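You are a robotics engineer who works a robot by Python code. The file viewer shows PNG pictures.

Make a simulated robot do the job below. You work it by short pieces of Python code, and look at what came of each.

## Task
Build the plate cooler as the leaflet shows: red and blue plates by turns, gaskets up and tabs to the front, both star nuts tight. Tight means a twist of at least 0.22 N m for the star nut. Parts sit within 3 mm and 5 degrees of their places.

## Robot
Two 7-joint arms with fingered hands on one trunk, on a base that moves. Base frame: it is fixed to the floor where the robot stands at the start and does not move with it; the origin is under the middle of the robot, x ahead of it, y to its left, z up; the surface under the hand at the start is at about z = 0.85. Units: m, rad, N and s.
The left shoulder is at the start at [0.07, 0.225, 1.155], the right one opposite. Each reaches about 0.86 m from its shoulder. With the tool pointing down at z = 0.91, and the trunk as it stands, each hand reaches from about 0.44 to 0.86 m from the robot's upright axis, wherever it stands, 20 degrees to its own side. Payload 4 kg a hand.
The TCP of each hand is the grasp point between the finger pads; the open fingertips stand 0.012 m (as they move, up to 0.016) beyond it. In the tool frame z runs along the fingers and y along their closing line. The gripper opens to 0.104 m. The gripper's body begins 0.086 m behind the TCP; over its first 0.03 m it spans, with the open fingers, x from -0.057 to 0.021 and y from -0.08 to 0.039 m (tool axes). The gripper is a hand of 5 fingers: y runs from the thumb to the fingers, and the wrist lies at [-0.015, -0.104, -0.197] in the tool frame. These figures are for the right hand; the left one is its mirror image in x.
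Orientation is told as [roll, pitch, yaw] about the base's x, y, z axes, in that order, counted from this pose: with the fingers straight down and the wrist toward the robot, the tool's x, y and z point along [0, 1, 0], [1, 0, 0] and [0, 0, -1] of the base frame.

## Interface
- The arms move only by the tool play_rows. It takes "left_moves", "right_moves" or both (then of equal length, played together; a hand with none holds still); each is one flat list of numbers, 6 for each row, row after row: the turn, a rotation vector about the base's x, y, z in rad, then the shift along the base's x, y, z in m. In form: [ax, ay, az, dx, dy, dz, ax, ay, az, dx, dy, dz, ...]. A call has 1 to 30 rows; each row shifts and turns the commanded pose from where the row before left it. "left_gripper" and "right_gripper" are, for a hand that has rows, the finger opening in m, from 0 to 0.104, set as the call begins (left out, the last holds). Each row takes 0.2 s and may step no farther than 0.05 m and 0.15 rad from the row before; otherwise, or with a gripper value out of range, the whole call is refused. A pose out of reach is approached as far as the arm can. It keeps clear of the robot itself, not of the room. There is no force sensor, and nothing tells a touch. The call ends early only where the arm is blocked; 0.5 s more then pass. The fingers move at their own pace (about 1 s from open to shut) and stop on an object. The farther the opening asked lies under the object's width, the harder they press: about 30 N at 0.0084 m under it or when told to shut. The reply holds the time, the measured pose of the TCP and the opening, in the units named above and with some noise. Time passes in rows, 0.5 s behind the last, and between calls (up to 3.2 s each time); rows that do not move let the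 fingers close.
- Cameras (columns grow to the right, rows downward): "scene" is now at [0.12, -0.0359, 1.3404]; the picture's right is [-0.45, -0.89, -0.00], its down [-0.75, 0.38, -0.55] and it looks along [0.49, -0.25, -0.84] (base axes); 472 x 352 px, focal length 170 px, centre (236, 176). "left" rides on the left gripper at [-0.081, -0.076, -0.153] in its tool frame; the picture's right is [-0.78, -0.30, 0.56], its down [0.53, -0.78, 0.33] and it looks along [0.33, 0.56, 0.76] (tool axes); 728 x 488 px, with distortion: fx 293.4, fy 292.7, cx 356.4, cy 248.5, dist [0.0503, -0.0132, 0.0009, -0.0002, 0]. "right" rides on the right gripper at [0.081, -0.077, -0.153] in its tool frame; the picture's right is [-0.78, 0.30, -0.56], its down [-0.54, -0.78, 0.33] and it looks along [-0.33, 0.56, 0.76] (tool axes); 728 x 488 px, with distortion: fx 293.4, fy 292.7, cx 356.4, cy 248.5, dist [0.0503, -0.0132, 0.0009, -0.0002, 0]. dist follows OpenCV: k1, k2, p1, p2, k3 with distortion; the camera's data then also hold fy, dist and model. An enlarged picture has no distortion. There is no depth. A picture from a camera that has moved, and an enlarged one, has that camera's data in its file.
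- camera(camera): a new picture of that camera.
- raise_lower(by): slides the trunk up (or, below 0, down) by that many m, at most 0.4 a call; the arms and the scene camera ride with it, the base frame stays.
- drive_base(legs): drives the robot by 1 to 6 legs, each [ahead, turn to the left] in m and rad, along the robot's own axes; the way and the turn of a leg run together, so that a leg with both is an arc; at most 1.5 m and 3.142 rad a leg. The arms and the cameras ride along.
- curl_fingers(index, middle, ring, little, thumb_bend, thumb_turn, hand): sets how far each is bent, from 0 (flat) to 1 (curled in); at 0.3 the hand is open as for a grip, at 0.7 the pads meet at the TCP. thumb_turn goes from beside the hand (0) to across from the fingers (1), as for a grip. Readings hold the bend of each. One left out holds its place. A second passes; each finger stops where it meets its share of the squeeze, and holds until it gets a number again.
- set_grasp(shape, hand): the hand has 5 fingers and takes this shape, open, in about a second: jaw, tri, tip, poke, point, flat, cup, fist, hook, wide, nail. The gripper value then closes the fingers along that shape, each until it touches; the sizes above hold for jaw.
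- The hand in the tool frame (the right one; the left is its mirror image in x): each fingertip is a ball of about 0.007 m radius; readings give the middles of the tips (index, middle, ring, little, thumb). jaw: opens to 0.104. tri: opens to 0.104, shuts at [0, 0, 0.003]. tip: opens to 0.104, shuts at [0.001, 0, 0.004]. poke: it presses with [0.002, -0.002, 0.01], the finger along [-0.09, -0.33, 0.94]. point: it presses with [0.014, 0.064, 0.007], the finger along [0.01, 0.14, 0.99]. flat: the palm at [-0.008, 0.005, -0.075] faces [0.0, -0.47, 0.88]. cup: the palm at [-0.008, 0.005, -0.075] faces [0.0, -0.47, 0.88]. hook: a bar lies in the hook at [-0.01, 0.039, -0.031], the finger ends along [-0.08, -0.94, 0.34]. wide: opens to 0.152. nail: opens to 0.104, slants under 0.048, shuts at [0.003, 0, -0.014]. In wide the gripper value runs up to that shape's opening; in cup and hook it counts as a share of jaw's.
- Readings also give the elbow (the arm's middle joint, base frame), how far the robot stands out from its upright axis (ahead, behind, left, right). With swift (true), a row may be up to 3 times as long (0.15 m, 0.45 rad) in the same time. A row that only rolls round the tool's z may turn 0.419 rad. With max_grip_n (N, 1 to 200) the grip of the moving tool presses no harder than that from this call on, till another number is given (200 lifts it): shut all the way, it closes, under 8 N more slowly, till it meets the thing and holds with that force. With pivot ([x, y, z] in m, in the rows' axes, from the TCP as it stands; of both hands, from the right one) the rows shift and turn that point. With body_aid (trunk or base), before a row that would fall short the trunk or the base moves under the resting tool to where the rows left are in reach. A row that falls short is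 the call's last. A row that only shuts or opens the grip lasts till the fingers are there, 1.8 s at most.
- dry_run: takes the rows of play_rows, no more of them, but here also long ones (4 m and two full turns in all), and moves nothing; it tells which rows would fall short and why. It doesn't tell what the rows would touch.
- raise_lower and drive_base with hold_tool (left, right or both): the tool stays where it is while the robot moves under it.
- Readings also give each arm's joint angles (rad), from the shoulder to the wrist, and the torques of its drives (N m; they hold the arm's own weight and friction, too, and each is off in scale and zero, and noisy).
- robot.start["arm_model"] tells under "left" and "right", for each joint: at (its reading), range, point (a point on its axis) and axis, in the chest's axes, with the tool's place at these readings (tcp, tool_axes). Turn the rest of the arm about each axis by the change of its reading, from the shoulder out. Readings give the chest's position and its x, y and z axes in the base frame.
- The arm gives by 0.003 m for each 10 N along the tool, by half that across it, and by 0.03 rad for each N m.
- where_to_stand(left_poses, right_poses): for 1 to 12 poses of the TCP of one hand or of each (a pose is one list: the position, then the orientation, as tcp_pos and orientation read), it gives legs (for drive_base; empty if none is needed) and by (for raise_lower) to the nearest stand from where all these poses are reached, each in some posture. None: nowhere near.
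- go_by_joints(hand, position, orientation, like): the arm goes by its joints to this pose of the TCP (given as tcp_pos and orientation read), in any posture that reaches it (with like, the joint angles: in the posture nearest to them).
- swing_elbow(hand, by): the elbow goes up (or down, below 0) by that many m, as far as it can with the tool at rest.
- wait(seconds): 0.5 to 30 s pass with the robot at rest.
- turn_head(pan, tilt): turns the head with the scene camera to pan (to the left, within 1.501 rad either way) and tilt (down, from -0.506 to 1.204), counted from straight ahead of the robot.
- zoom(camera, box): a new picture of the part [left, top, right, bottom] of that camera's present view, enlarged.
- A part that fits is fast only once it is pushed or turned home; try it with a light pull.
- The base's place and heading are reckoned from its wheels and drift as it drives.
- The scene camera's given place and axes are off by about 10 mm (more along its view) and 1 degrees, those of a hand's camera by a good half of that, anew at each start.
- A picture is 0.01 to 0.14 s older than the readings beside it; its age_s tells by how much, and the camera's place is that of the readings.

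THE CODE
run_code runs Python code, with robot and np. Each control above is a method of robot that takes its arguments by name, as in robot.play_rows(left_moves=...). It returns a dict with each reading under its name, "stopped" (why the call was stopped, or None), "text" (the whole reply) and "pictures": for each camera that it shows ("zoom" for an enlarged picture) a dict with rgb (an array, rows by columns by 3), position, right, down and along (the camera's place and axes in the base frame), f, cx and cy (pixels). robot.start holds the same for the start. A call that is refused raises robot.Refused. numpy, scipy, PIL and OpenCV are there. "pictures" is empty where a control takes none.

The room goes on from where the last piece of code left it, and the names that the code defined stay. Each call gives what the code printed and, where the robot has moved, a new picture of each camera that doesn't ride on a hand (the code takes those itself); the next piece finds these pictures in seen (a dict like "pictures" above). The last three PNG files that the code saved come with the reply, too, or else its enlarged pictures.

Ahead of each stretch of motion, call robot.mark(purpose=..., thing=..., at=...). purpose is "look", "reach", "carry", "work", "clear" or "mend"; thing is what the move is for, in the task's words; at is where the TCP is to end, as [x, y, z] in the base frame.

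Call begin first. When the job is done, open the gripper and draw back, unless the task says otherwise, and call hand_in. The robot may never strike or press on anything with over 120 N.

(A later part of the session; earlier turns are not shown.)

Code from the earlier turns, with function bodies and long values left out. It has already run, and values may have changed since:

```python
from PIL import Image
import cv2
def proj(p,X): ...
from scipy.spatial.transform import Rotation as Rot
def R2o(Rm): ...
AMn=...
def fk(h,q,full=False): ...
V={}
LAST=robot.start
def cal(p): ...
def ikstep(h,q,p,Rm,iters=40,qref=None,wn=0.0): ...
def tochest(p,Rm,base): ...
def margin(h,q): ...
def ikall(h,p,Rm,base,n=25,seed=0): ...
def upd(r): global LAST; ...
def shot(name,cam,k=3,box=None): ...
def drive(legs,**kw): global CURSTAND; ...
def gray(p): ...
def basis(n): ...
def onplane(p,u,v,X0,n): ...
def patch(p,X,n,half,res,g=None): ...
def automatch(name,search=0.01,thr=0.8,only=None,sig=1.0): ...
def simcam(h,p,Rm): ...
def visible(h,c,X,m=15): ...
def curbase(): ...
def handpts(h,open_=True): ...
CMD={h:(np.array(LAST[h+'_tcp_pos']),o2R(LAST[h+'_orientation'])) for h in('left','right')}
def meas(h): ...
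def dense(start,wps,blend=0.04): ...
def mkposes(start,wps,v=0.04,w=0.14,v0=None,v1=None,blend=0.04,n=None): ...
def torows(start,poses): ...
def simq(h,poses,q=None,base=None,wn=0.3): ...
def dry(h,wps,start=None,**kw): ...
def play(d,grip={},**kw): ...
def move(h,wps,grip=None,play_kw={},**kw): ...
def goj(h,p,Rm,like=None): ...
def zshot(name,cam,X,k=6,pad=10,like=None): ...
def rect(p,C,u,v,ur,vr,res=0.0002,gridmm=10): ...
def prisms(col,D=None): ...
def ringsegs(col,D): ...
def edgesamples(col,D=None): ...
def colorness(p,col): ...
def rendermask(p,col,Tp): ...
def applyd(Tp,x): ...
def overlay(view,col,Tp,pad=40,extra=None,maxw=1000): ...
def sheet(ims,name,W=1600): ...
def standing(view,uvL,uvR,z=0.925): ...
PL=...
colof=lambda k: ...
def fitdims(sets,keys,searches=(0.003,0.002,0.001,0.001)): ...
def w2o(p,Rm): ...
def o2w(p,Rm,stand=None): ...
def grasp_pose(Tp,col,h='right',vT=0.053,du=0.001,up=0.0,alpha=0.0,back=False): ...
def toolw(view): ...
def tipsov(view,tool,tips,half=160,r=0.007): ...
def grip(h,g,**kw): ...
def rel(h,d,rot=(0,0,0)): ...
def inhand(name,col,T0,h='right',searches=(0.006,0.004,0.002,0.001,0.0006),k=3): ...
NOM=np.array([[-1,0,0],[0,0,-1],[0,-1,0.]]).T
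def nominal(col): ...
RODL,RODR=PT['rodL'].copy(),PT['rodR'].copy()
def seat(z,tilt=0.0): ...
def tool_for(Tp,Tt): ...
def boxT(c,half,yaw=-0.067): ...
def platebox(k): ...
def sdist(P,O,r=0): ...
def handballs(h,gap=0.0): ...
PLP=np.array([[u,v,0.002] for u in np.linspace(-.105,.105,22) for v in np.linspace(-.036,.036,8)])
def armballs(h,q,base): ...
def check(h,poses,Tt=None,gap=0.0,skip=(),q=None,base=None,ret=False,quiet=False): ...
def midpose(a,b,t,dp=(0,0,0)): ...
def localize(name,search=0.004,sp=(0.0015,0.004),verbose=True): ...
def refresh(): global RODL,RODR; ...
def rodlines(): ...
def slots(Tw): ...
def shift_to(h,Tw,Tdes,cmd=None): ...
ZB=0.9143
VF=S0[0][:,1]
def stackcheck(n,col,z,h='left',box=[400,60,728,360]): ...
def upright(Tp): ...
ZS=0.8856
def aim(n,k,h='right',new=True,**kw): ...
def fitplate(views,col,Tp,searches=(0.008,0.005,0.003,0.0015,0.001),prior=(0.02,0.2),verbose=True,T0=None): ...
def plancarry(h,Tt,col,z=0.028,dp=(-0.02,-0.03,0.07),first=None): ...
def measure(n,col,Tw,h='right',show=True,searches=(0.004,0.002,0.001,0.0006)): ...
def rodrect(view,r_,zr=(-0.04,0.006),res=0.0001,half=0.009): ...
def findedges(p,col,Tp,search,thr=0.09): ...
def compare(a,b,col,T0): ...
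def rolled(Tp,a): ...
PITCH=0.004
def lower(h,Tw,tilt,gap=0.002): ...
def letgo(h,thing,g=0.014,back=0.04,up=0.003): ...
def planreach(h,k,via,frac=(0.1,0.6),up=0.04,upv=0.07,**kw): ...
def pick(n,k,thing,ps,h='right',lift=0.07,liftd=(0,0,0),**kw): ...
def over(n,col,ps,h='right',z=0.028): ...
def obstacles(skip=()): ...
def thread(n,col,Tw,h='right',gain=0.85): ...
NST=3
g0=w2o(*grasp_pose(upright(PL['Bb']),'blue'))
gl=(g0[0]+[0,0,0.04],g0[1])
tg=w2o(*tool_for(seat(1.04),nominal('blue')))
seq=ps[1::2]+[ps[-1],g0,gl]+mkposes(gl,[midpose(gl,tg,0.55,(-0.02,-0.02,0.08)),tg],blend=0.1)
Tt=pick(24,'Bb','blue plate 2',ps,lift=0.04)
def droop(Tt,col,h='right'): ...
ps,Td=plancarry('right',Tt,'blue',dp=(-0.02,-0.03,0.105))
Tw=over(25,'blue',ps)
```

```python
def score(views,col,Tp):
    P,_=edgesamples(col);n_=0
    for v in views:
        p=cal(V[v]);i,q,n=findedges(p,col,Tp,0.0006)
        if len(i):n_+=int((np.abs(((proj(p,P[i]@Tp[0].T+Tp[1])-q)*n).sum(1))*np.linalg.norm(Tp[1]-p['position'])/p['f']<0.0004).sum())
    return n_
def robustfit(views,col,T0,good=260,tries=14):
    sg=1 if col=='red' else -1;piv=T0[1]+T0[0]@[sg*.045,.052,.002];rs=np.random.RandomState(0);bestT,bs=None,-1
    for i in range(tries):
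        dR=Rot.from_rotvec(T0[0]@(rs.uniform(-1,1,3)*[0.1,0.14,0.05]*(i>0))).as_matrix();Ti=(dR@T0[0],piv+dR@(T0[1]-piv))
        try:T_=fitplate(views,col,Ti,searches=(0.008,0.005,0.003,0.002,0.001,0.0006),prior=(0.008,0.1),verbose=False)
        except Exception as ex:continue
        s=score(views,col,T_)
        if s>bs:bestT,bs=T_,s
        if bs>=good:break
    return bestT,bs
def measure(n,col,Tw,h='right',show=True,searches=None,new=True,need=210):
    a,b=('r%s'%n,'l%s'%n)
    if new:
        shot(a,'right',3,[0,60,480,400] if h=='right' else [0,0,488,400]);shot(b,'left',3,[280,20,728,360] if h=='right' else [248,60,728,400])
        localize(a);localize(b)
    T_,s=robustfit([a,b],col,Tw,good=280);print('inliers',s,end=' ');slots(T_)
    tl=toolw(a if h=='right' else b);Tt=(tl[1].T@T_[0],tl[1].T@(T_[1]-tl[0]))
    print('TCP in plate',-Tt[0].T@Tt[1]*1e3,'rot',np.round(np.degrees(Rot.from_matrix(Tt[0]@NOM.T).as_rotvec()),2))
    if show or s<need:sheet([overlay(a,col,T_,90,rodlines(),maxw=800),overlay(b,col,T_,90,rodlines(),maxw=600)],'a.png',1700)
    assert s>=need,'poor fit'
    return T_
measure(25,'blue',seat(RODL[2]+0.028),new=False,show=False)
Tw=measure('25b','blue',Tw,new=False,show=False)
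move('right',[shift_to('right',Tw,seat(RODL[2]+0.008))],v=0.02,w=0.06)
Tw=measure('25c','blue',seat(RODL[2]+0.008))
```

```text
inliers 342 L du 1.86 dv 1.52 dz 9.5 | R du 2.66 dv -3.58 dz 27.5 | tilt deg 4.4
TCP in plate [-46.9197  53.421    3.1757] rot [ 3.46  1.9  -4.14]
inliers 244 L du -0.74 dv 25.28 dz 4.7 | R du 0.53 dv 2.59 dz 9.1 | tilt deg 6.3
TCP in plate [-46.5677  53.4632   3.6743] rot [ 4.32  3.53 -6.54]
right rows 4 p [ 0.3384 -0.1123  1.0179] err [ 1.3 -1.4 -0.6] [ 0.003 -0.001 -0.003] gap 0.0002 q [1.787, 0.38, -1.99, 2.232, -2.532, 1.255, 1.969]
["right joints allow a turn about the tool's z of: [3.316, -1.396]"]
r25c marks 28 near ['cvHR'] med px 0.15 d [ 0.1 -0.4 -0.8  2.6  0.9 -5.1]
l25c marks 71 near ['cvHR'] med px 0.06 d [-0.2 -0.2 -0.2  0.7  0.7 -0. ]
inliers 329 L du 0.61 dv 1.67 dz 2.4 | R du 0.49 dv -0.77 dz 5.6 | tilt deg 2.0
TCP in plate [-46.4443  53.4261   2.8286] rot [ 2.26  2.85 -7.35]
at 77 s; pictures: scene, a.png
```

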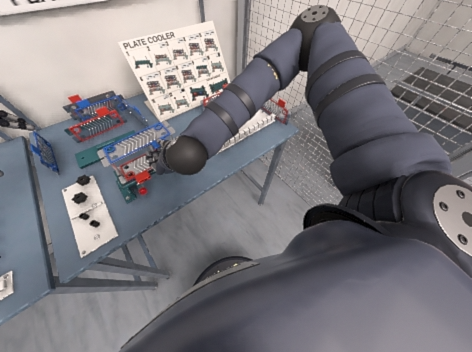

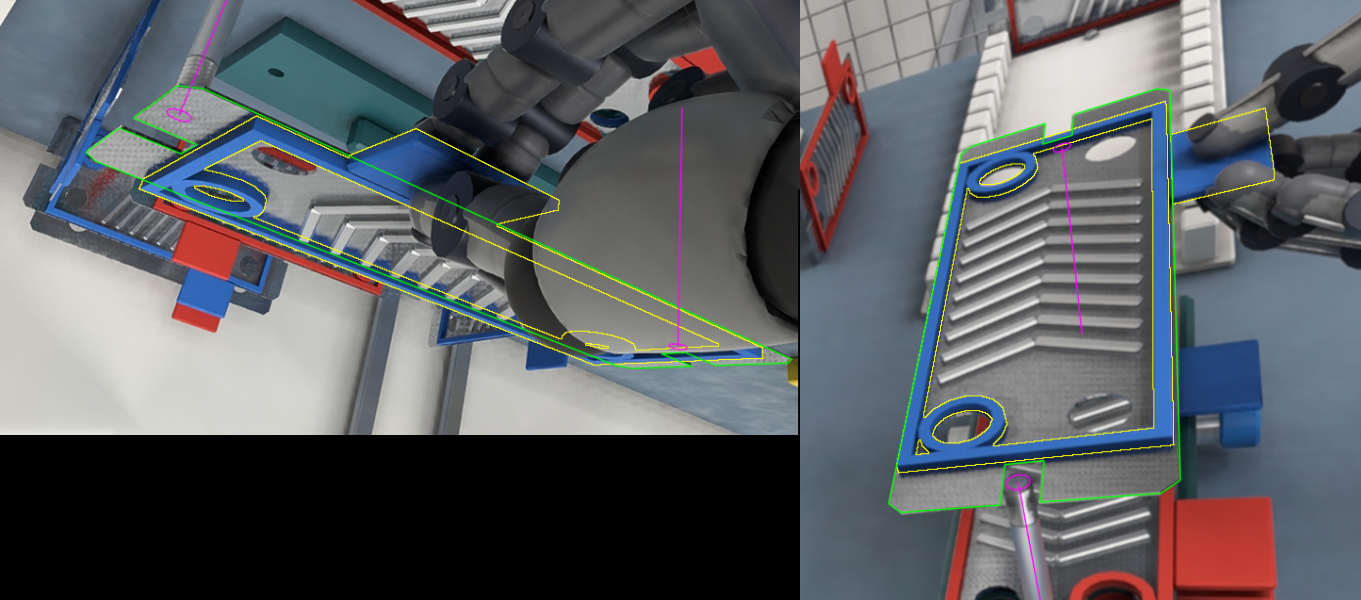

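```python
Tw=thread(26,'blue',Tw,gain=0.9)
T_=lower('right',Tw,13,gap=0.004)
letgo('right','blue plate 2',g=0.012,up=0.0)
sheet([stackcheck(27,'blue',ZB+NST*PITCH)],'b.png');NST=4
ps=planreach('right','Rc',[0.29,-0.42,1.06])
```

```text
right rows 4 p [ 0.3365 -0.1102  0.997 ] err [-0.2  0.6  1.5] [-0.     0.001  0.001] gap 0.0002 q [1.71, 0.37, -2.025, 2.225, -2.663, 1.286, 2.023]
["right joints allow a turn about the tool's z of: [0.349, -1.571]"]
r26 marks 25 near [] med px 0.13 d [ 0.5 -0.2 -1.4  0.6 -0.7  0.4]
l26 marks 71 near ['cvHR'] med px 0.06 d [-0.2 -0.3 -0.4  0.8  0.5  0.1]
inliers 346 L du -0.24 dv 3.14 dz 1.2 | R du 1.25 dv 0.13 dz -23.9 | tilt deg 3.3
TCP in plate [-45.3745  53.4328   2.1058] rot [-0.97  1.72  0.2 ]
Traceback (most recent call last):
  File "code64", line 2, in <module>
    Tw=thread(26,'blue',Tw,gain=0.9)
  File "code58", line 16, in thread
    assert max(zs)<-0.006,zs
           ^^^^^^^^^^^^^^
AssertionError: [np.float64(0.0012148755788732313), np.float64(-0.023514203879740903)]
at 78 s; pictures: scene, a.png
```

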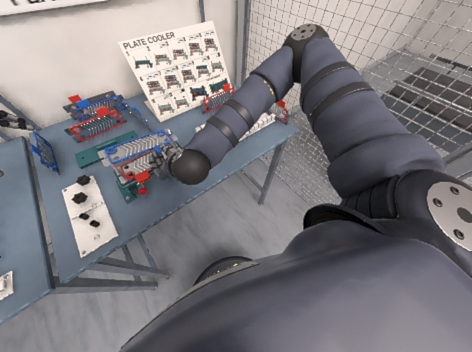

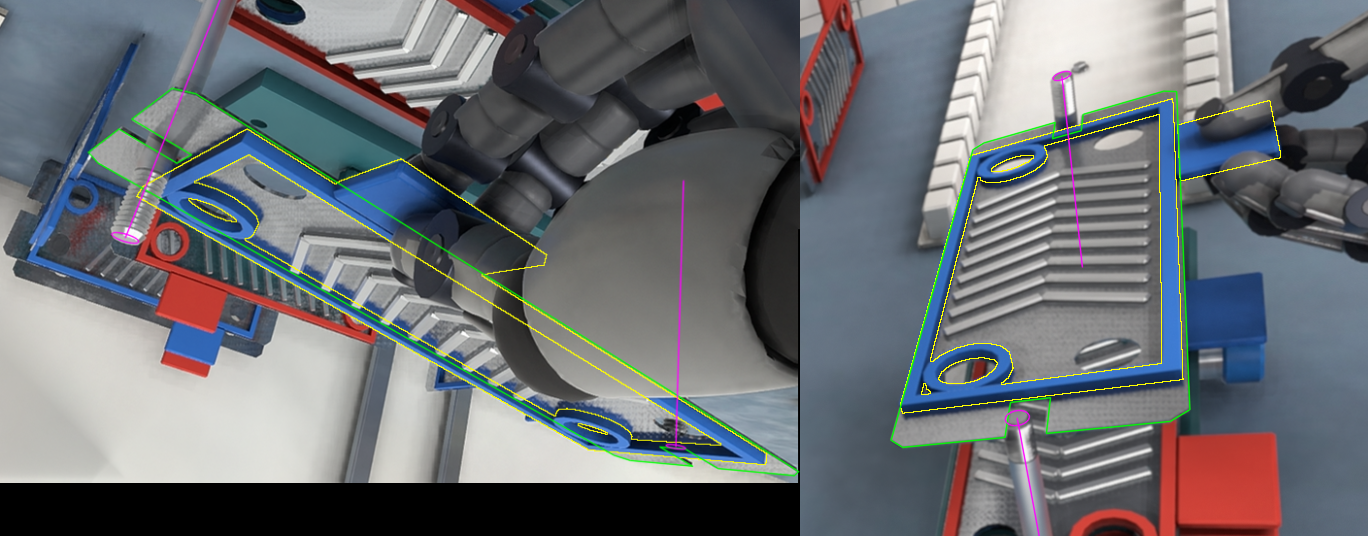

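```python
def about(h,piv,rv,d=(0,0,0)):
    p,Rm=o2w(*CMD[h]);dR=Rot.from_rotvec(rv).as_matrix();return w2o(np.array(piv)+dR@(p-piv)+d,dR@Rm)
robot.mark(purpose='mend',thing='blue plate 2',at=CMD['right'][0].tolist())
move('right',[about('right',RODR,[0,0,-0.018],[0,0,0.002])],v=0.003,w=0.01)
Tw=measure('26b','blue',seat(RODL[2]-0.014))
```

```text
right rows 2 p [ 0.3373 -0.1103  0.9981] err [-0.4 -0.4  0.6] [ 0.006  0.    -0.003] gap 0.0002 q [1.726, 0.354, -2.019, 2.22, -2.641, 1.3, 2.044]
["right joints allow a turn about the tool's z of: [0.349, -1.396]"]
r26b marks 27 near ['cvHR'] med px 0.16 d [-0.7 -0.  -0.4  4.1 -0.2 -2.1]
l26b marks 71 near ['cvHR'] med px 0.06 d [-0.4 -0.2 -0.4  0.7  0.7 -0. ]
inliers 319 L du -0.02 dv -1.36 dz 0.4 | R du 1.08 dv 0.60 dz -21.8 | tilt deg 4.0
TCP in plate [-45.714   53.437    1.9889] rot [-1.55  2.24 -0.73]
at 79 s; pictures: scene, a.png
```

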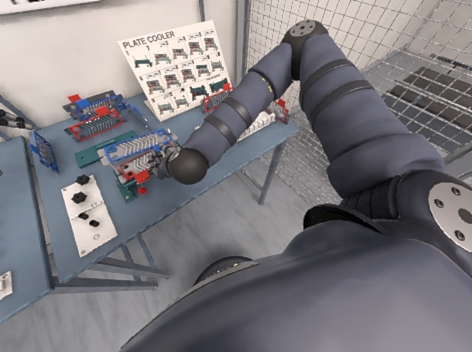

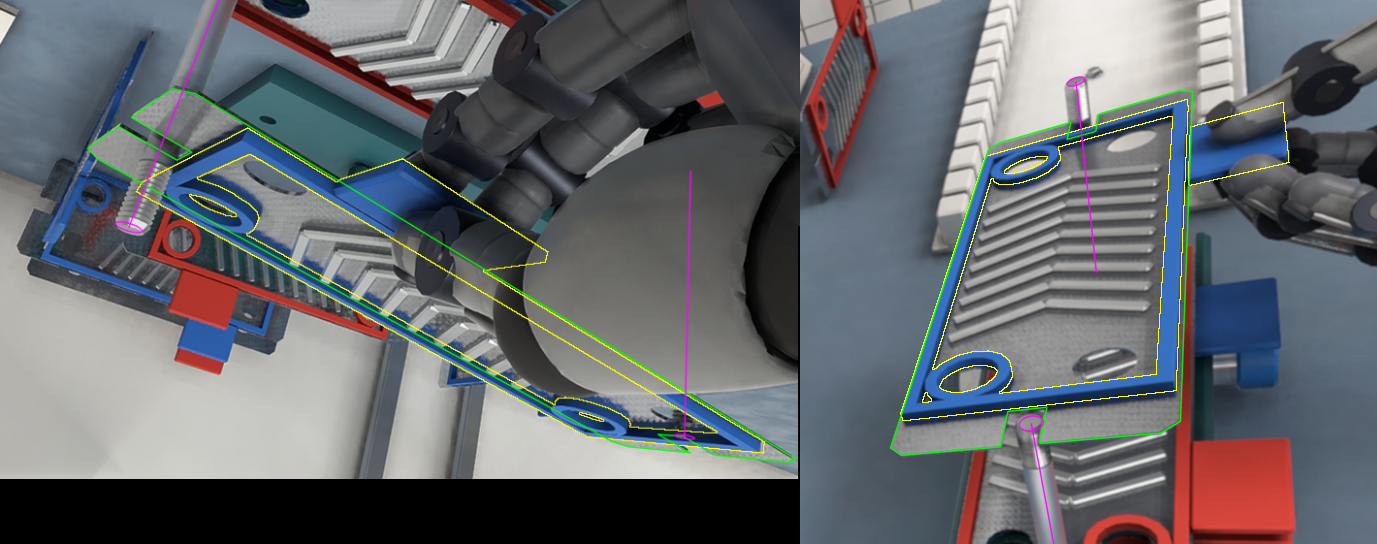

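```python
a=about('right',RODR,[0,0,0.006],[0,0,0])
piv=Tw[1]+Tw[0]@[-0.094,0,0]
dR=Rot.from_rotvec(VF*0.06).as_matrix();p,Rm=o2w(*a);b=w2o(piv+dR@(p-piv),dR@Rm);print((dR@Tw[0])[:,0])
play({'right':[a,a]+mkposes(a,[b],v=0.005,w=0.025)})
Tw=measure('26c','blue',seat(RODL[2]-0.016))
```

```text
[0.0745 0.9956 0.056 ]
right rows 5 p [ 0.3373 -0.1101  0.9949] err [-0.1 -0.5  0.2] [0.004 0.001 0.002] gap 0.0002 q [1.731, 0.328, -2.035, 2.211, -2.623, 1.325, 2.009]
["right joints allow a turn about the tool's z of: [0.524, -1.396]"]
r26c marks 27 near ['cvHR'] med px 0.18 d [-0.7 -1.   0.1 -1.8 -0.1  5. ]
l26c marks 71 near ['cvHR'] med px 0.06 d [-0.  -0.7 -0.3  0.6  0.5  0.3]
inliers 256 L du 0.19 dv -0.36 dz -28.6 | R du 0.42 dv 0.63 dz -16.8 | tilt deg 4.6
TCP in plate [-45.6563  53.4312   2.0564] rot [-2.31  2.81 -8.01]
at 80 s; pictures: scene, a.png
```

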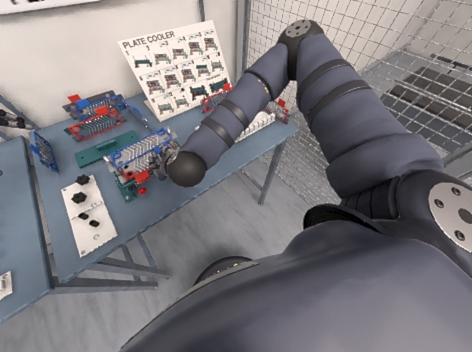

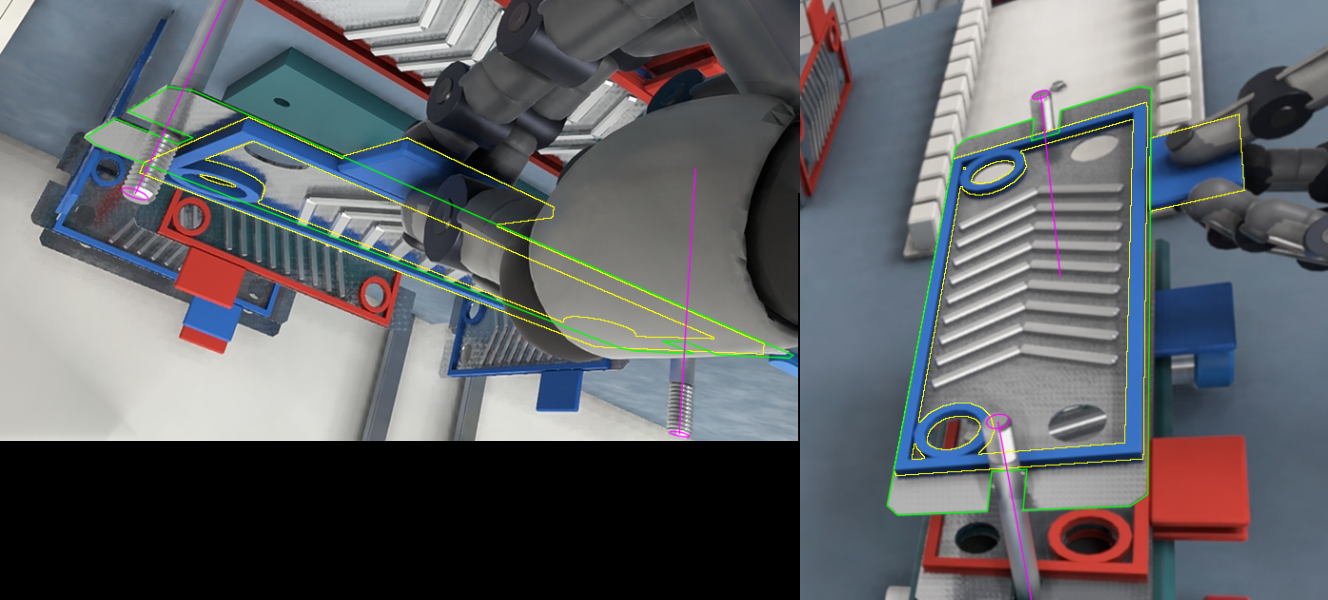

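```python
robot.mark(purpose='carry',thing='blue plate 2',at=[0.339,-0.11,0.955])
T_=lower('right',Tw,13,gap=0.004)
letgo('right','blue plate 2',g=0.012,up=0.0)
sheet([stackcheck(27,'blue',ZB+NST*PITCH)],'b.png');NST=4
ps=planreach('right','Rc',[0.29,-0.42,1.06])
```

```text
rows 5 near: [('hand', 'tabs-1', 5, 4), ('hand', 'stack', 11, 4), ('hand', 'base', 16, 4), ('hand', 'tabs1', 28, 4), ('hand', 'capB', 31, 4)]
  ik err max 0.0000 margin 0.20 q end [ 1.49  0.42 -1.85  2.14 -2.58  1.29  1.8 ]
right rows 5 p [ 0.3382 -0.1113  0.9533] err [-1.  -0.4  0.5] [0.001 0.003 0.001] gap 0.0002 q [1.677, 0.356, -2.037, 2.142, -2.541, 1.183, 1.976]
["right joints allow a turn about the tool's z of: [3.316, -1.396]"]
right rows 1 p [ 0.3373 -0.1113  0.9552] err [-1.9 -0.4  2.4] [ 0.004 -0.001  0.001] gap 0.0157 q [1.681, 0.36, -2.033, 2.147, -2.541, 1.183, 1.976]
["right joints allow a turn about the tool's z of: [3.316, -1.396]"]
tips [[0.0061, 0.0127, 0.0044], [-0.0112, 0.0151, 0.0028], [-0.0282, 0.0138, 0.0007], [-0.0429, 0.0155, -0.0131], [0.0003, -0.0138, 0.0021]] bend [0.65, 0.65, 0.65, 0.66, 0.64, 1.0]
right rows 3 p [ 0.2994 -0.1079  0.9521] err [ 0.1  0.4 -0.7] [0.003 0.001 0.003] gap 0.0138 q [1.655, 0.36, -2.046, 2.265, -2.595, 1.292, 2.054]
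["right joints allow a turn about the tool's z of: [0.524, -1.396]"]
l27 marks 16 near [] med px 0.05 d [ 0.3 -0.3 -0.1  1.3  0.2  0. ]
fit blue n [287] med mm 0.06 inl 231 c [ 0.393  -0.0667  0.9268] u [0.0646 0.9979 0.0031] v [-0.9979  0.0646 -0.0009]
L du 1.29 dv 0.56 dz -80.4 | R du 1.11 dv 0.64 dz -81.3 | tilt deg -0.1
z over base mm 12.547978631701096
rows 18 near: [('hand', 'Rct', 27, 17), ('hand', 'tabs-1', 33, 0), ('hand', 'Rc', 50, 17)]
  ik err max 0.0000 margin 0.21 q end [ 1.71  0.97 -1.87  1.25 -2.08  1.49 -1.43]
every row is in reach
at 84 s; pictures: scene, b.png
```

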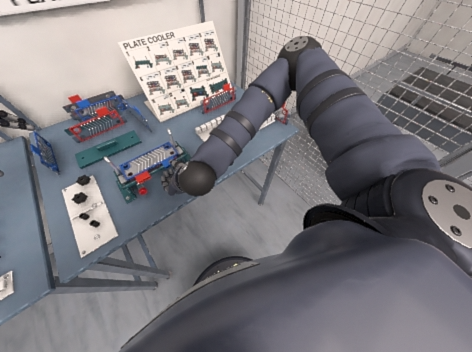

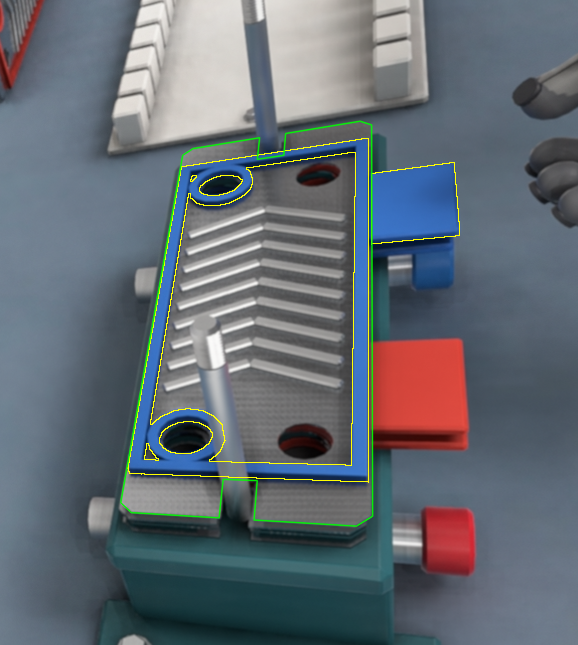

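```python
def inhand(name,col,T0,h='right',searches=None,k=3):
    box=[0,60,480,488] if h=='right' else [248,60,728,488]
    shot(name,h,k,box);tl=toolw(name);dR=Rot.from_rotvec([0.13,0,0]).as_matrix()
    Tw=(tl[1]@dR@T0[0],tl[0]+tl[1]@dR@T0[1]);Tw,s=robustfit([name],col,Tw,good=150 if (col=='red')==(h=='right') else 130)
    Tt=(tl[1].T@Tw[0],tl[1].T@(Tw[1]-tl[0]))
    print('inliers',s,'TCP in plate',-Tt[0].T@Tt[1]*1e3,'rot',np.round(np.degrees(Rot.from_matrix(Tt[0]@NOM.T).as_rotvec()),2))
    return Tt,Tw
Tt=pick(28,'Rc','red plate 3',ps,lift=0.06,liftd=(0,-0.012,0))
ps,Td=plancarry('right',Tt,'red',dp=(-0.02,-0.05,0.10))
```

```text
right rows 18 p [ 0.2992 -0.6411  0.9767] err [-0.3  0.5 -1.9] [ 0.     0.004 -0.001] gap 0.0337 q [1.871, 0.932, -2.147, 1.26, -1.95, 1.401, -1.374]
["right joints allow a turn about the tool's z of: [0.873, -1.222]"]
fit red n [205] med mm 0.07 inl 204 c [ 0.3453 -0.6474  0.8856] u [-0.9979  0.0654 -0.0006] v [-0.0006 -0.0004  1.    ]
map diff [ 0.2889 -0.8432  0.038 ] to go (tool) [ 0.9206  0.8407 39.225 ] rot [ 0.1295 -0.0577 -0.0396] tool-cmd [-0.5259  0.2356 -0.7382]
right rows 3 p [ 0.2998 -0.6432  0.9384] err [-0.6 -0.6 -1. ] [0.    0.002 0.   ] gap 0.0337 q [1.789, 0.916, -2.152, 1.232, -1.967, 1.335, -1.332]
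["right joints allow a turn about the tool's z of: [0.873, -1.222]"]
right rows 1 p [ 0.2998 -0.643   0.9383] err [-0.6 -0.4 -1.1] [0.    0.002 0.   ] gap 0.0001 q [1.789, 0.916, -2.152, 1.232, -1.967, 1.335, -1.33]
["right joints allow a turn about the tool's z of: [0.873, -1.222]"]
tips [[0.006, 0.0049, 0.0055], [-0.0096, 0.0057, 0.0039], [-0.0287, 0.0003, 0.0002], [-0.043, 0.0021, -0.0121], [-0.0001, -0.007, 0.002]] bend [0.68, 0.7, 0.72, 0.72, 0.69, 1.0]
right rows 3 p [ 0.2977 -0.6542  0.9974] err [-2.7  0.4 -2. ] [0.    0.002 0.   ] gap 0.0001 q [1.892, 0.935, -2.119, 1.216, -1.946, 1.422, -1.44]
["right joints allow a turn about the tool's z of: [0.873, -1.222]"]
[[0.006, 0.0049, 0.0055], [-0.0122, 0.0061, 0.003], [-0.0287, 0.0003, 0.0002], [-0.0425, 0.001, -0.0113], [-0.0001, -0.007, 0.002]]
inliers 205 TCP in plate [44.5736 53.1638  2.6337] rot [ 9.7  -2.42 -0.08]
rows 20 near: [('plate', 'rodL', 25, 19), ('plate', 'rodR', 33, 19), ('plate', 'rack', 35, 0), ('hand', 'rodL', 48, 19)]
  ik err max 0.0000 margin 0.33 q end [ 1.84 -0.02 -1.87  1.96 -2.2   1.46  1.94]
every row is in reach
at 92 s; pictures: scene, a.png
```

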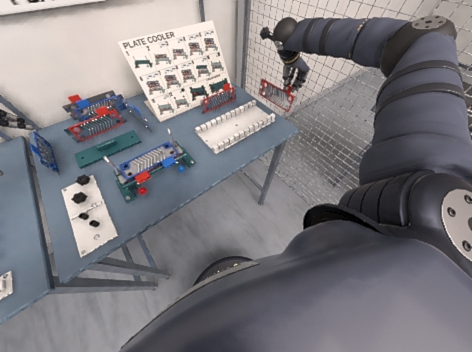

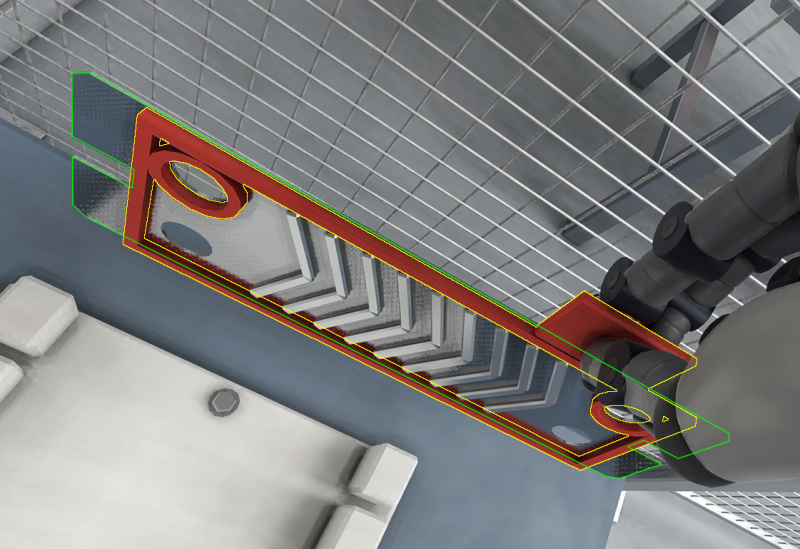

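```python
Tw=over(29,'red',ps)
```

```text
right rows 20 p [ 0.3429 -0.0207  1.0386] err [-0.9 -0.7  0.5] [0.004 0.001 0.002] gap 0.0001 q [1.789, 0.003, -1.82, 1.967, -2.231, 1.513, 1.902]
["right joints allow a turn about the tool's z of: [0.873, -0.873]"]
r29 marks 20 near ['cvHR'] med px 0.14 d [-0.  -0.2 -0.3  0.9 -1.5  2.8]
l29 marks 71 near ['cvHR'] med px 0.07 d [-0.3  0.1 -0.3  0.7  0.7 -0.1]
inliers 399 L du -0.71 dv 0.21 dz 24.6 | R du -0.84 dv -3.68 dz 25.2 | tilt deg 4.1
TCP in plate [46.3747 53.0592  1.3481] rot [ 3.37 -3.53  1.42]
right rows 3 p [ 0.3425 -0.0192  1.0167] err [-0.3 -1.1  0.3] [ 0.003  0.004 -0.003] gap 0.0001 q [1.723, -0.031, -1.878, 1.965, -2.363, 1.56, 1.984]
["right joints allow a turn about the tool's z of: [0.698, -0.698]"]
r29b marks 23 near ['cvHR'] med px 0.15 d [ 0.3 -0.2  0.7  0.5  1.4  2.6]
l29b marks 71 near ['cvHR'] med px 0.07 d [-0.1 -0.1 -0.4  0.6  0.5 -0. ]
inliers 420 L du -0.52 dv -0.39 dz 5.9 | R du -0.69 dv 0.65 dz 6.2 | tilt deg 0.0
TCP in plate [46.341  53.3475  1.4913] rot [ 3.46 -3.22  1.26]
at 97 s; pictures: scene, a.png
```

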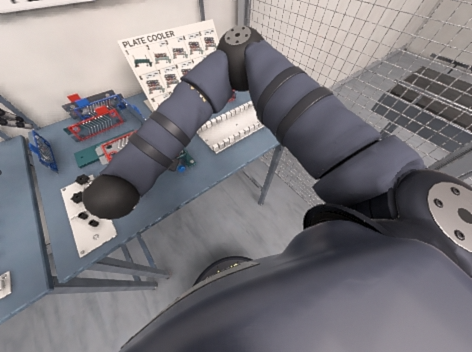

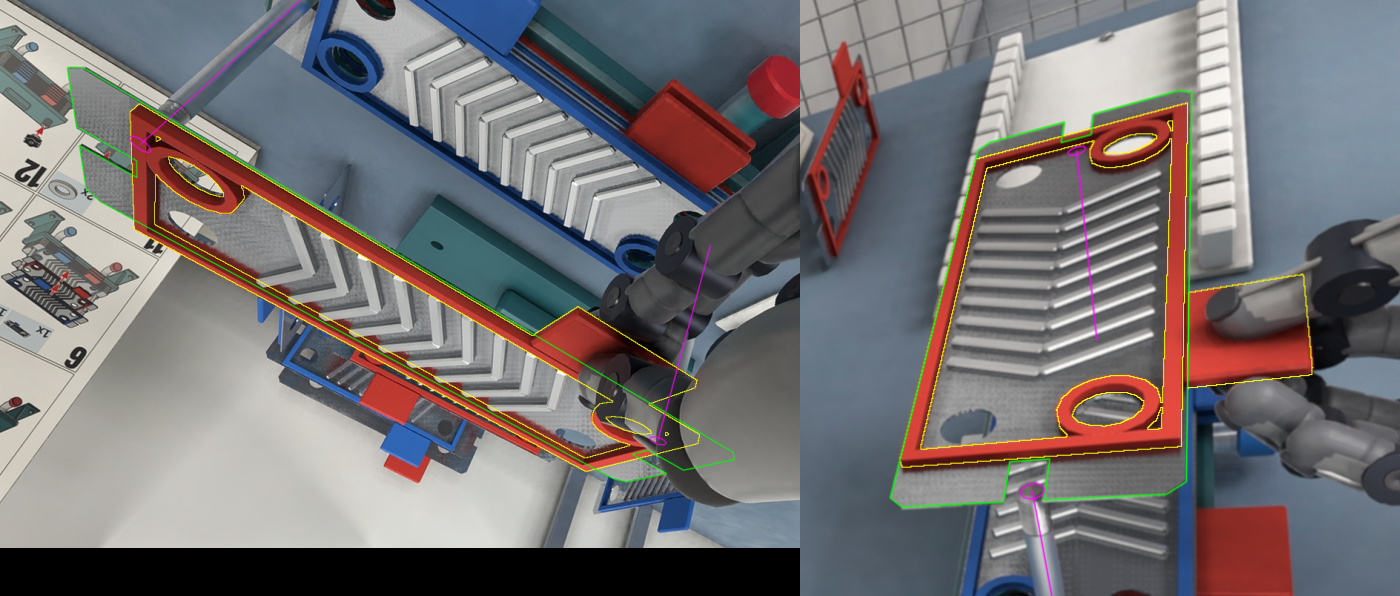

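```python
def finish(n,col,thing,Tw,h='right'):
    global NST
    lower(h,Tw,13,gap=0.004)
    letgo(h,thing,g=0.012,up=0.0)
    sheet([stackcheck(n,col,ZB+NST*PITCH) if h=='right' else stackcheck(n,col,ZB+NST*PITCH,'right',[0,0,488,400])],'b.png');NST+=1
Tw=thread(30,'red',Tw,gain=0.8)
finish(31,'red','red plate 3',Tw)
```

```text
right rows 4 p [ 0.3441 -0.018   0.9934] err [ 1.4 -0.1 -0.9] [ 0.006 -0.001 -0.   ] gap 0.0001 q [1.616, -0.021, -1.888, 1.957, -2.47, 1.583, 1.969]
["right joints allow a turn about the tool's z of: [0.698, -0.873]"]
r30 marks 21 near [] med px 0.16 d [ 0.6 -0.5  0.5  1.3 -1.7  1. ]
l30 marks 71 near ['cvHR'] med px 0.07 d [-0.  -0.5 -0.4  0.7  0.4  0.2]
inliers 434 L du -0.06 dv 0.73 dz -14.9 | R du -0.23 dv 0.86 dz -15.7 | tilt deg -0.8
TCP in plate [46.555  53.4545  1.4052] rot [ 4.06 -2.97  1.22]
rows 6 near: [('hand', 'tabs1', 6, 5), ('hand', 'stack', 12, 5), ('hand', 'base', 20, 5), ('hand', 'capR', 39, 5), ('hand', 'rodL', 44, 0)]
  ik err max 0.0000 margin 0.36 q end [ 1.65 -0.03 -1.9   1.84 -2.21  1.41  1.86]
right rows 6 p [ 0.3441 -0.0169  0.9557] err [-1.3  1.  -1.2] [ 0.003 -0.002 -0.002] gap 0.0001 q [1.566, 0.003, -1.827, 1.852, -2.267, 1.487, 1.812]
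["right joints allow a turn about the tool's z of: [1.047, -0.873]"]
right rows 1 p [ 0.3422 -0.0157  0.9588] err [-3.2  2.2  1.9] [ 0.003 -0.003  0.001] gap 0.0136 q [1.567, 0.002, -1.826, 1.854, -2.265, 1.491, 1.81]
["right joints allow a turn about the tool's z of: [1.047, -0.873]"]
tips [[0.0062, 0.0135, 0.0034], [-0.0107, 0.0135, 0.0026], [-0.0275, 0.0146, -0.0007], [-0.0435, 0.015, -0.0116], [-0.0005, -0.0139, 0.0037]] bend [0.65, 0.65, 0.66, 0.66, 0.65, 1.0]
right rows 3 p [ 0.3041 -0.0156  0.9569] err [-1.4 -0.2  0. ] [ 0.003 -0.003  0.001] gap 0.0147 q [1.557, -0.005, -1.831, 1.972, -2.281, 1.573, 1.909]
["right joints allow a turn about the tool's z of: [0.873, -0.873]"]
l31 marks 16 near [] med px 0.06 d [ 0.1 -0.  -0.1  1.3  0.1 -0.1]
fit red n [286] med mm 0.08 inl 255 c [ 0.3936 -0.0658  0.9312] u [0.0702 0.9975 0.0039] v [-0.9975  0.0702 -0.001 ]
L du 2.26 dv -0.44 dz -75.9 | R du 2.10 dv 0.69 dz -77.0 | tilt deg -0.1
z over base mm 16.93551179560082
at 103 s; pictures: scene, a.png, b.png
```

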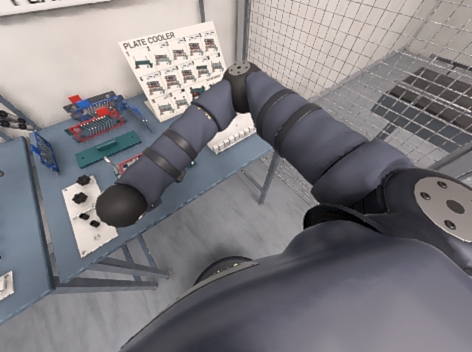

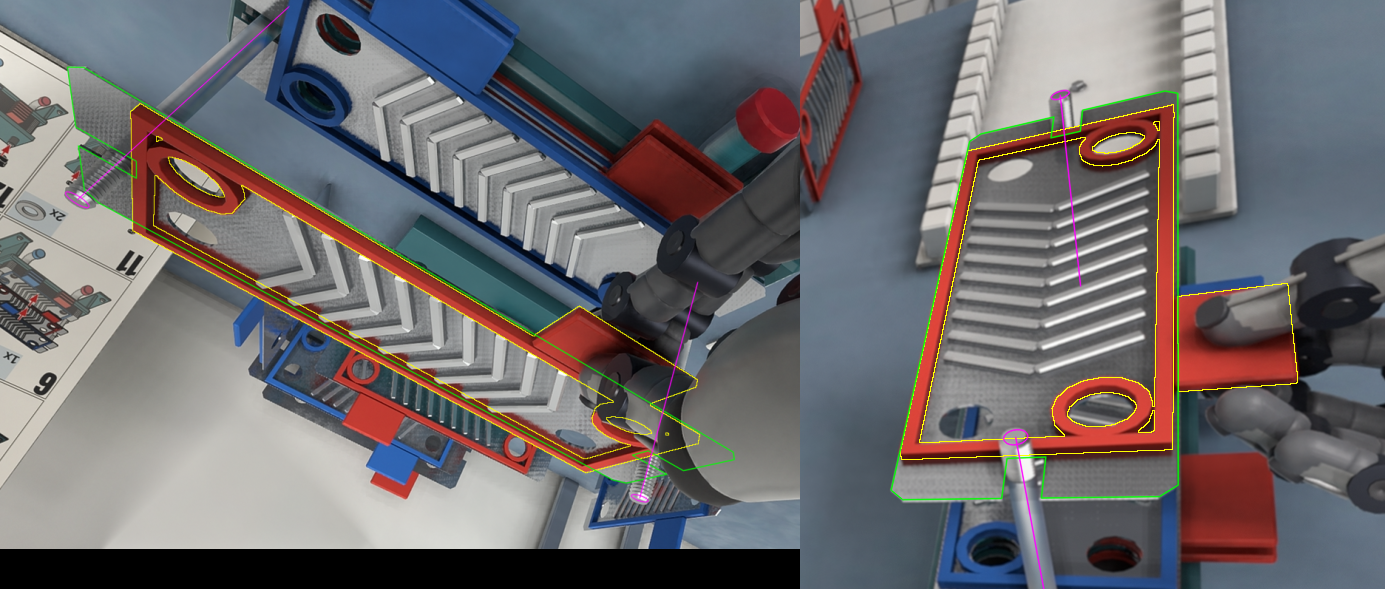

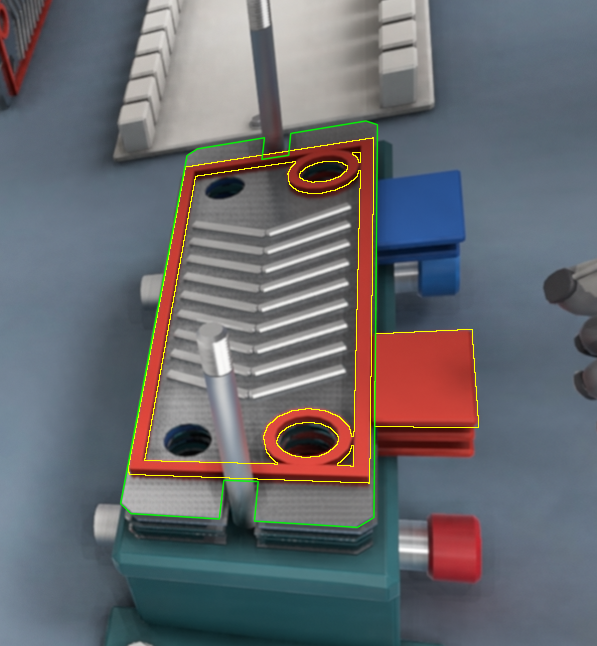

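```python
def small(p,s):return cv2.resize(p['rgb'],None,fx=s,fy=s,interpolation=cv2.INTER_AREA)
sheet([small(V['r11'],0.5),small(V['r24'],0.5)],'a.png')
for k,v in LAST.items():
    if k in('stands out','chest position','robot x, y, heading','trunk travel left (down, up)'):print(k,v)
def standpose(leg,b):
    x,y,th,cz=b
    for d,a in leg:
        if abs(a)<1e-6:x+=d*np.cos(th);y+=d*np.sin(th)
        else:x+=d/a*(np.sin(th+a)-np.sin(th));y-=d/a*(np.cos(th+a)-np.cos(th))
        th+=a
    return (x,y,th,cz)
S1=curbase();print(S1)
for k,legs in(('Bc',[(0.14,0.25),(0.14,0.4),(0.1,0.45)]),('Rd',[(0.1,0),(0.12,0),(0.1,0.2)]),('Be',[(0.16,0.75),(0.18,0.85)]),('Re',[(0.16,0.4),(0.14,0.55)]),('Bd',[(0.18,0.75),(0.18,0.9)])):
    g=grasp_pose(upright(PL[k]),colof(k),up=0.03)
    for leg in legs:
        b_=standpose([leg],S1);s=[q for q in ikall('right',g[0],g[1],b_,14) if q[5]>0 and q[2]<0]
        print(k,leg,np.round(b_,2),[(np.round(q,2).tolist(),round(margin('right',q),2)) for q in s[:2]])
```

```text
trunk travel left (down, up) [-0.69, 0.25]
robot x, y, heading [-0.1573, 0.0184, -0.254]
stands out [0.651, 0.27, 0.589, 0.308]
chest position [-0.1562, 0.0199, 1.1977]
(-0.1562, 0.0199, -0.254, 1.1977)
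Bc (0.14, 0.25) [-0.02  0.   -0.    1.2 ] [([1.5, 0.3, -1.51, 0.54, -1.0, 1.45, 1.68], 0.51)]
Bc (0.14, 0.4) [-0.02  0.01  0.15  1.2 ] [([1.49, 0.66, -1.52, 0.88, -0.99, 1.36, 1.79], 0.64)]
Bc (0.1, 0.45) [-0.06  0.02  0.2   1.2 ] [([1.5, 0.57, -1.49, 0.56, -0.99, 1.47, 1.65], 0.53)]
Rd (0.1, 0) [-0.06 -0.01 -0.25  1.2 ] []
Rd (0.12, 0) [-0.04 -0.01 -0.25  1.2 ] []
Rd (0.1, 0.2) [-0.06  0.   -0.05  1.2 ] [([-0.93, 2.48, -0.07, 1.19, 0.18, 0.37, 2.32], 0.09)]
Be (0.16, 0.75) [-0.    0.04  0.5   1.2 ] [([1.55, 0.63, -1.65, 1.11, -1.15, 0.95, 2.46], 0.55), ([1.32, 0.6, -1.19, 1.11, -1.5, 1.15, 2.51], 0.49)]
Be (0.18, 0.85) [0.02 0.05 0.6  1.2 ] [([1.55, 0.87, -1.63, 1.36, -1.24, 0.92, 2.57], 0.43), ([1.19, 0.82, -1.05, 1.36, -1.57, 1.17, 2.62], 0.38)]
Re (0.16, 0.4) [0.   0.01 0.15 1.2 ] [([1.63, 0.45, -1.78, 1.2, -2.02, 1.05, -2.05], 0.78)]
Re (0.14, 0.55) [-0.02  0.02  0.3   1.2 ] [([1.62, 0.7, -1.75, 1.3, -2.06, 1.07, -2.06], 0.8)]
Bd (0.18, 0.75) [0.02 0.04 0.5  1.2 ] [([1.6, 0.83, -1.73, 1.13, -2.04, 1.06, -2.12], 0.82)]
Bd (0.18, 0.9) [0.01 0.05 0.65 1.2 ] [([1.55, 1.13, -1.64, 1.28, -2.1, 1.09, -2.12], 0.77)]
at 103 s; pictures: a.png
```

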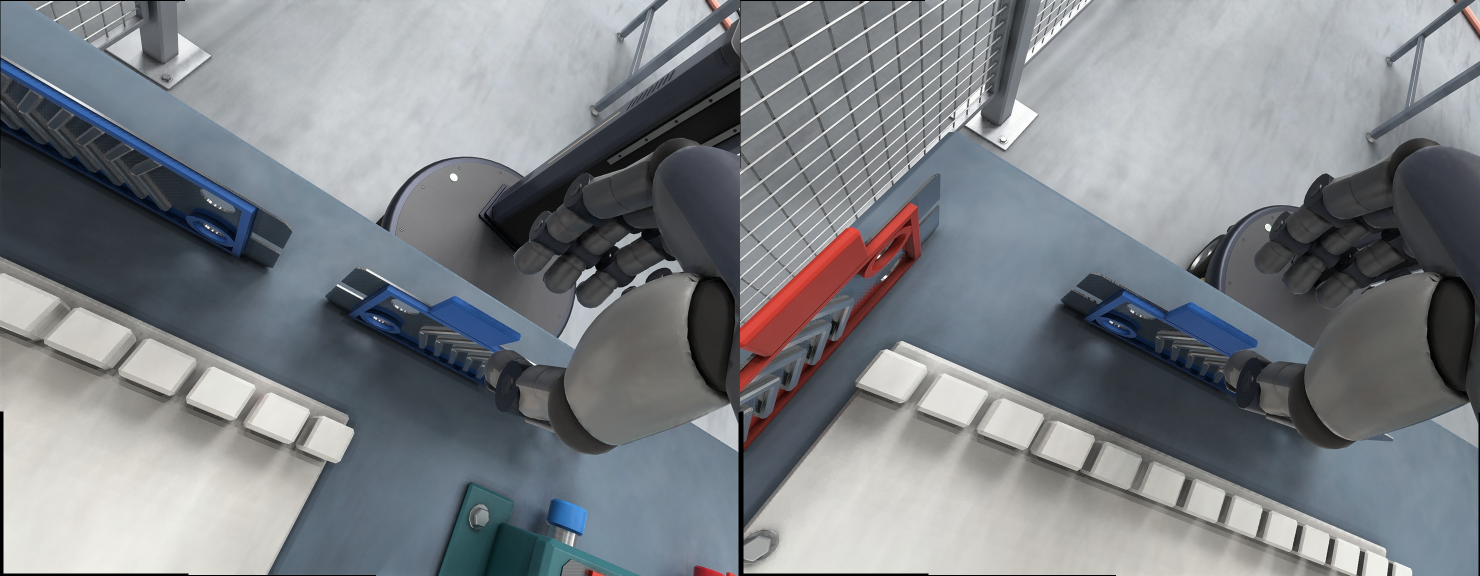

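```python
g=grasp_pose(upright(PL['Rd']),'red',up=0.03)
for leg in[(0.1,0),(0.16,0),(0.16,-0.2),(0.16,0.2)]:
    b_=standpose([leg],S1);print(leg,np.round(b_,2))
    pc,Rc=tochest(g[0],g[1],b_);seen_=[]
    rs=np.random.RandomState(0);rng=AMn['right']['rng']
    for i in range(60):
        q,e=ikstep('right',rs.uniform(rng[:,0],rng[:,1])*0.85,pc,Rc,50)
        if e<1e-3 and q[0]>0 and not any(np.abs(q-o).max()<0.6 for o in seen_):seen_.append(q)
    for q in sorted(seen_,key=lambda q:q[2]):print('   ',np.round(q,2),round(margin('right',q),2),np.round(fk('right',q,True)[2][3],2))
```

```text
(0.1, 0) [-0.06 -0.01 -0.25  1.2 ]
    [ 1.91  0.63 -2.51  0.99 -0.77  0.53  2.95] 0.05 [ 0.33 -0.41  0.08]
    [ 1.89  0.65 -2.44  0.99  2.29 -0.55 -0.15] 0.13 [ 0.33 -0.41  0.07]
    [ 1.31  0.75 -1.13  0.99  1.28 -1.03 -0.01] 0.95 [ 0.32 -0.44 -0.06]
    [ 1.02  0.46 -0.23  0.99  0.64 -1.35 -0.25] 0.66 [ 0.33 -0.37 -0.14]
    [ 1.02  0.43 -0.16  0.99 -2.56  1.37  2.86] 0.15 [ 0.34 -0.36 -0.14]
    [ 1.07  0.11  0.47  0.99 -0.   -1.47 -0.62] 0.51 [ 0.37 -0.27 -0.14]
    [ 1.17 -0.03  0.79  0.99  2.84  1.44  2.35] 0.02 [ 0.38 -0.23 -0.12]
    [ 1.29 -0.12  1.09  0.99 -0.57 -1.38 -0.94] 0.28 [ 0.39 -0.2  -0.08]
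    [ 1.61 -0.16  1.77  0.99  2.03  1.12  1.96] 0.24 [ 0.4  -0.19  0.01]
    [ 1.88 -0.01  2.4   0.99  1.47  0.8   1.89] 0.16 [ 0.39 -0.23  0.09]
    [ 1.9   0.01  2.46  0.99 -1.73 -0.77 -1.25] 0.11 [ 0.39 -0.24  0.09]
(0.16, 0) [-0.   -0.02 -0.25  1.2 ]
    [ 2.03  0.83 -2.46  1.34 -1.22  0.5  -2.98] 0.02 [ 0.28 -0.46  0.09]
    [ 2.02  0.84 -2.44  1.34  1.9  -0.51  0.17] 0.12 [ 0.28 -0.46  0.09]
    [ 1.64  0.98 -1.79  1.34 -1.63  0.79 -2.91] 0.09 [ 0.27 -0.49  0.01]
    [ 1.2   0.95 -1.09  1.34  1.22 -1.06  0.16] 0.95 [ 0.27 -0.48 -0.07]
    [ 1.15  0.93 -1.    1.34 -1.95  1.09 -2.99] 0.01 [ 0.27 -0.48 -0.08]
    [ 0.83  0.57 -0.19  1.34  0.71 -1.46 -0.13] 0.54 [ 0.29 -0.4  -0.18]
    [ 0.81  0.38  0.06  1.34 -2.67  1.57  2.85] 0.15 [ 0.31 -0.35 -0.2 ]
    [ 0.91  0.06  0.49  1.34  0.03 -1.66 -0.64] 0.34 [ 0.34 -0.25 -0.19]
    [ 1.13 -0.19  0.96  1.34  2.71  1.59  2.15] 0.15 [ 0.37 -0.18 -0.13]
    [ 1.21 -0.24  1.11  1.34 -0.55 -1.54 -1.08] 0.16 [ 0.38 -0.16 -0.1 ]
    [ 1.62 -0.3   1.74  1.34  2.13  1.25  1.76] 0.1 [ 0.39 -0.15  0.01]
    [2.07 0.   2.57 1.34 1.51 0.69 1.59] 0.0 [ 0.37 -0.24  0.14]
(0.16, -0.2) [-0.01 -0.04 -0.45  1.2 ]
    [ 1.87  0.49 -2.31  1.12  2.06 -0.54  0.06] 0.25 [ 0.36 -0.37  0.08]
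    [ 1.52  0.61 -1.58  1.12 -1.69  0.88 -2.98] 0.02 [ 0.35 -0.4  -0.02]
    [ 1.3   0.58 -1.15  1.12  1.19 -1.06  0.1 ] 0.94 [ 0.35 -0.39 -0.07]
    [ 1.05  0.37 -0.53  1.12  0.76 -1.33 -0.09] 0.68 [ 0.35 -0.34 -0.14]
    [ 0.98  0.2  -0.2   1.12 -2.65  1.45  2.89] 0.11 [ 0.35 -0.29 -0.16]
    [ 1.11 -0.3   0.71  1.12 -0.34 -1.49 -0.8 ] 0.1 [ 0.36 -0.14 -0.13]
    [ 1.16 -0.34  0.83  1.12  2.71  1.46  2.28] 0.06 [ 0.36 -0.13 -0.11]
    [ 1.94 -0.27  2.5   1.12  1.52  0.77  1.82] 0.06 [ 0.38 -0.15  0.1 ]
(0.16, 0.2) [ 0.   -0.   -0.05  1.2 ]
    [ 2.24  1.23 -2.56  1.48 -1.44  0.61 -2.95] 0.0 [ 0.18 -0.53  0.06]
    [ 2.2   1.24 -2.51  1.48  1.68 -0.63  0.2 ] 0.06 [ 0.17 -0.53  0.06]
    [ 1.58  1.34 -1.68  1.48 -1.68  0.83 -2.94] 0.06 [ 0.16 -0.54 -0.  ]
    [ 0.99  1.3  -0.94  1.48  1.32 -0.99  0.16] 1.02 [ 0.16 -0.54 -0.05]
    [ 0.83  1.26 -0.71  1.48 -1.88  1.05 -3.  ] 0.0 [ 0.16 -0.54 -0.06]
    [ 0.6   0.63  0.28  1.48  0.62 -1.61 -0.27] 0.4 [ 0.23 -0.42 -0.21]
    [ 0.62  0.57  0.34  1.48 -2.6   1.65  2.82] 0.19 [ 0.24 -0.41 -0.21]
    [1.13 0.   1.12 1.48 2.71 1.69 2.02] 0.16 [ 0.37 -0.24 -0.13]
    [ 1.36 -0.07  1.41  1.48 -0.72 -1.55 -1.34] 0.33 [ 0.39 -0.22 -0.07]
    [ 1.64 -0.07  1.75  1.48  2.14  1.33  1.61] 0.33 [ 0.4  -0.22  0.02]
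    [2.12 0.2  2.38 1.48 1.61 0.77 1.41] 0.18 [ 0.35 -0.3   0.16]
at 103 s; pictures: none, as the robot has not moved
```

```python
def ride(pose,b0,b1):
    pc,Rc=tochest(pose[0],pose[1],b0);Rz=Rot.from_rotvec([0,0,b1[2]]).as_matrix();return Rz@pc+[b1[0],b1[1],b1[3]],Rz@Rc
def checkdrive(legs,poses,Tts={},b0=None,qs=None,skip=()):
    b0=b0 or curbase();O=obstacles(skip);worst={};b=b0
    for li,leg in enumerate(legs):
        for t in np.linspace(0,1,13):
            b1=standpose([(leg[0]*t,leg[1]*t)],b)
            for h,pose in poses.items():
                pw,Rw_=o2w(*ride(pose,b0,b1));B=handballs(h,0.104 if h=='left' else 0.034);sets={'hand':np.c_[B[:,:3]@Rw_.T+pw,B[:,3]]}
                q=(qs or {}).get(h,LAST[h+'_joint angles']);sets['arm']=armballs(h,q,b1)
                if h in Tts:
                    P=(PLP@Tts[h][0].T+Tts[h][1])@Rw_.T+pw;sets['plate']=np.c_[P,np.full(len(P),0.002)]
                for n,S_ in sets.items():
                    for k,v in sdist(S_[:,:3],O,S_[:,3]).items():
                        if v<worst.get((h,n,k),(9,0))[0]:worst[(h,n,k)]=(v,round(li+t,2))
        b=b1
    print('drive near:',[(*k,round(v*1e3),float(i)) for k,(v,i) in sorted(worst.items(),key=lambda kv:kv[1][0]) if v<0.07][:8],'left ends',np.round(ride(poses['left'],b0,b)[0],2) if 'left' in poses else '')
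    return b
PL['Rf']=(np.stack([[0.064,0.998,0],[0,0,1],np.cross([0.064,0.998,0],[0,0,1])],1),np.array([0.89,-0.045,ZS]))
PL['Rf']=upright(fitplate(['s0','s1','l0','r6'],'red',upright(PL['Rf']),searches=(0.015,0.01,0.005,0.002,0.001),prior=(np.array([0.02,0.02,0.0003]),np.array([0.0004,0.0004,0.003]))))
sheet([overlay(v,'red',PL['Rf'],40,maxw=600) for v in('s0','l0','r6')],'a.png')
leg=(0.16,0.3);b0=curbase();b1=standpose([leg],b0)
pre=w2o(*grasp_pose(upright(PL['Bc']),'blue',up=0.04));hi=(pre[0]+[-0.06,0,0.09],pre[1]);P0=ride(hi,b1,b0);print(P0[0],R2o(P0[1]))
c=CMD['right'];w1=(c[0]+[-0.005,-0.005,0.08],midpose(c,P0,0.12)[1]);w2=(np.array([0.31,-0.14,1.09]),midpose(c,P0,0.55)[1])
ps=mkposes(c,[w1,w2,P0],blend=0.1,v=0.045,w=0.14);q1=check('right',ps,None,gap=0.034);print(robot.dry_run(right_moves=torows(c,ps[:30]).ravel().tolist())['text'].split('\n')[0])
checkdrive([leg],{'right':P0,'left':CMD['left']},qs={'right':q1})
g0=w2o(*grasp_pose(upright(PL['Bc']),'blue'))
check('right',mkposes(hi,[pre,g0]),None,gap=0.034,q=q1,base=b1)
```

```text
fit red n [98, 95, 129, 76] med mm 0.32 inl 229 c [ 0.8945 -0.0292  0.885 ] u [ 0.0684  0.9977 -0.0002] v [0.0001 0.0002 1.    ]
[ 0.3655 -0.3003  1.0689] [0.     0.     1.3402]
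rows 17 near: [('hand', 'tabs1', 35, 0)]
  ik err max 0.0000 margin 0.40 q end [ 1.69  0.72 -1.56  1.26 -0.95  1.36  2.07]
every row is in reach
drive near: [] left ends [0.56 0.32 1.08]
rows 6 near: [('hand', 'Bct', 13, 5), ('hand', 'Bc', 17, 5), ('hand', 'leaf', 29, 5), ('hand', 'Re', 46, 5)]
  ik err max 0.0000 margin 0.66 q end [ 1.46  0.51 -1.55  0.85 -0.99  1.31  1.77]
at 103 s; pictures: scene, a.png
```

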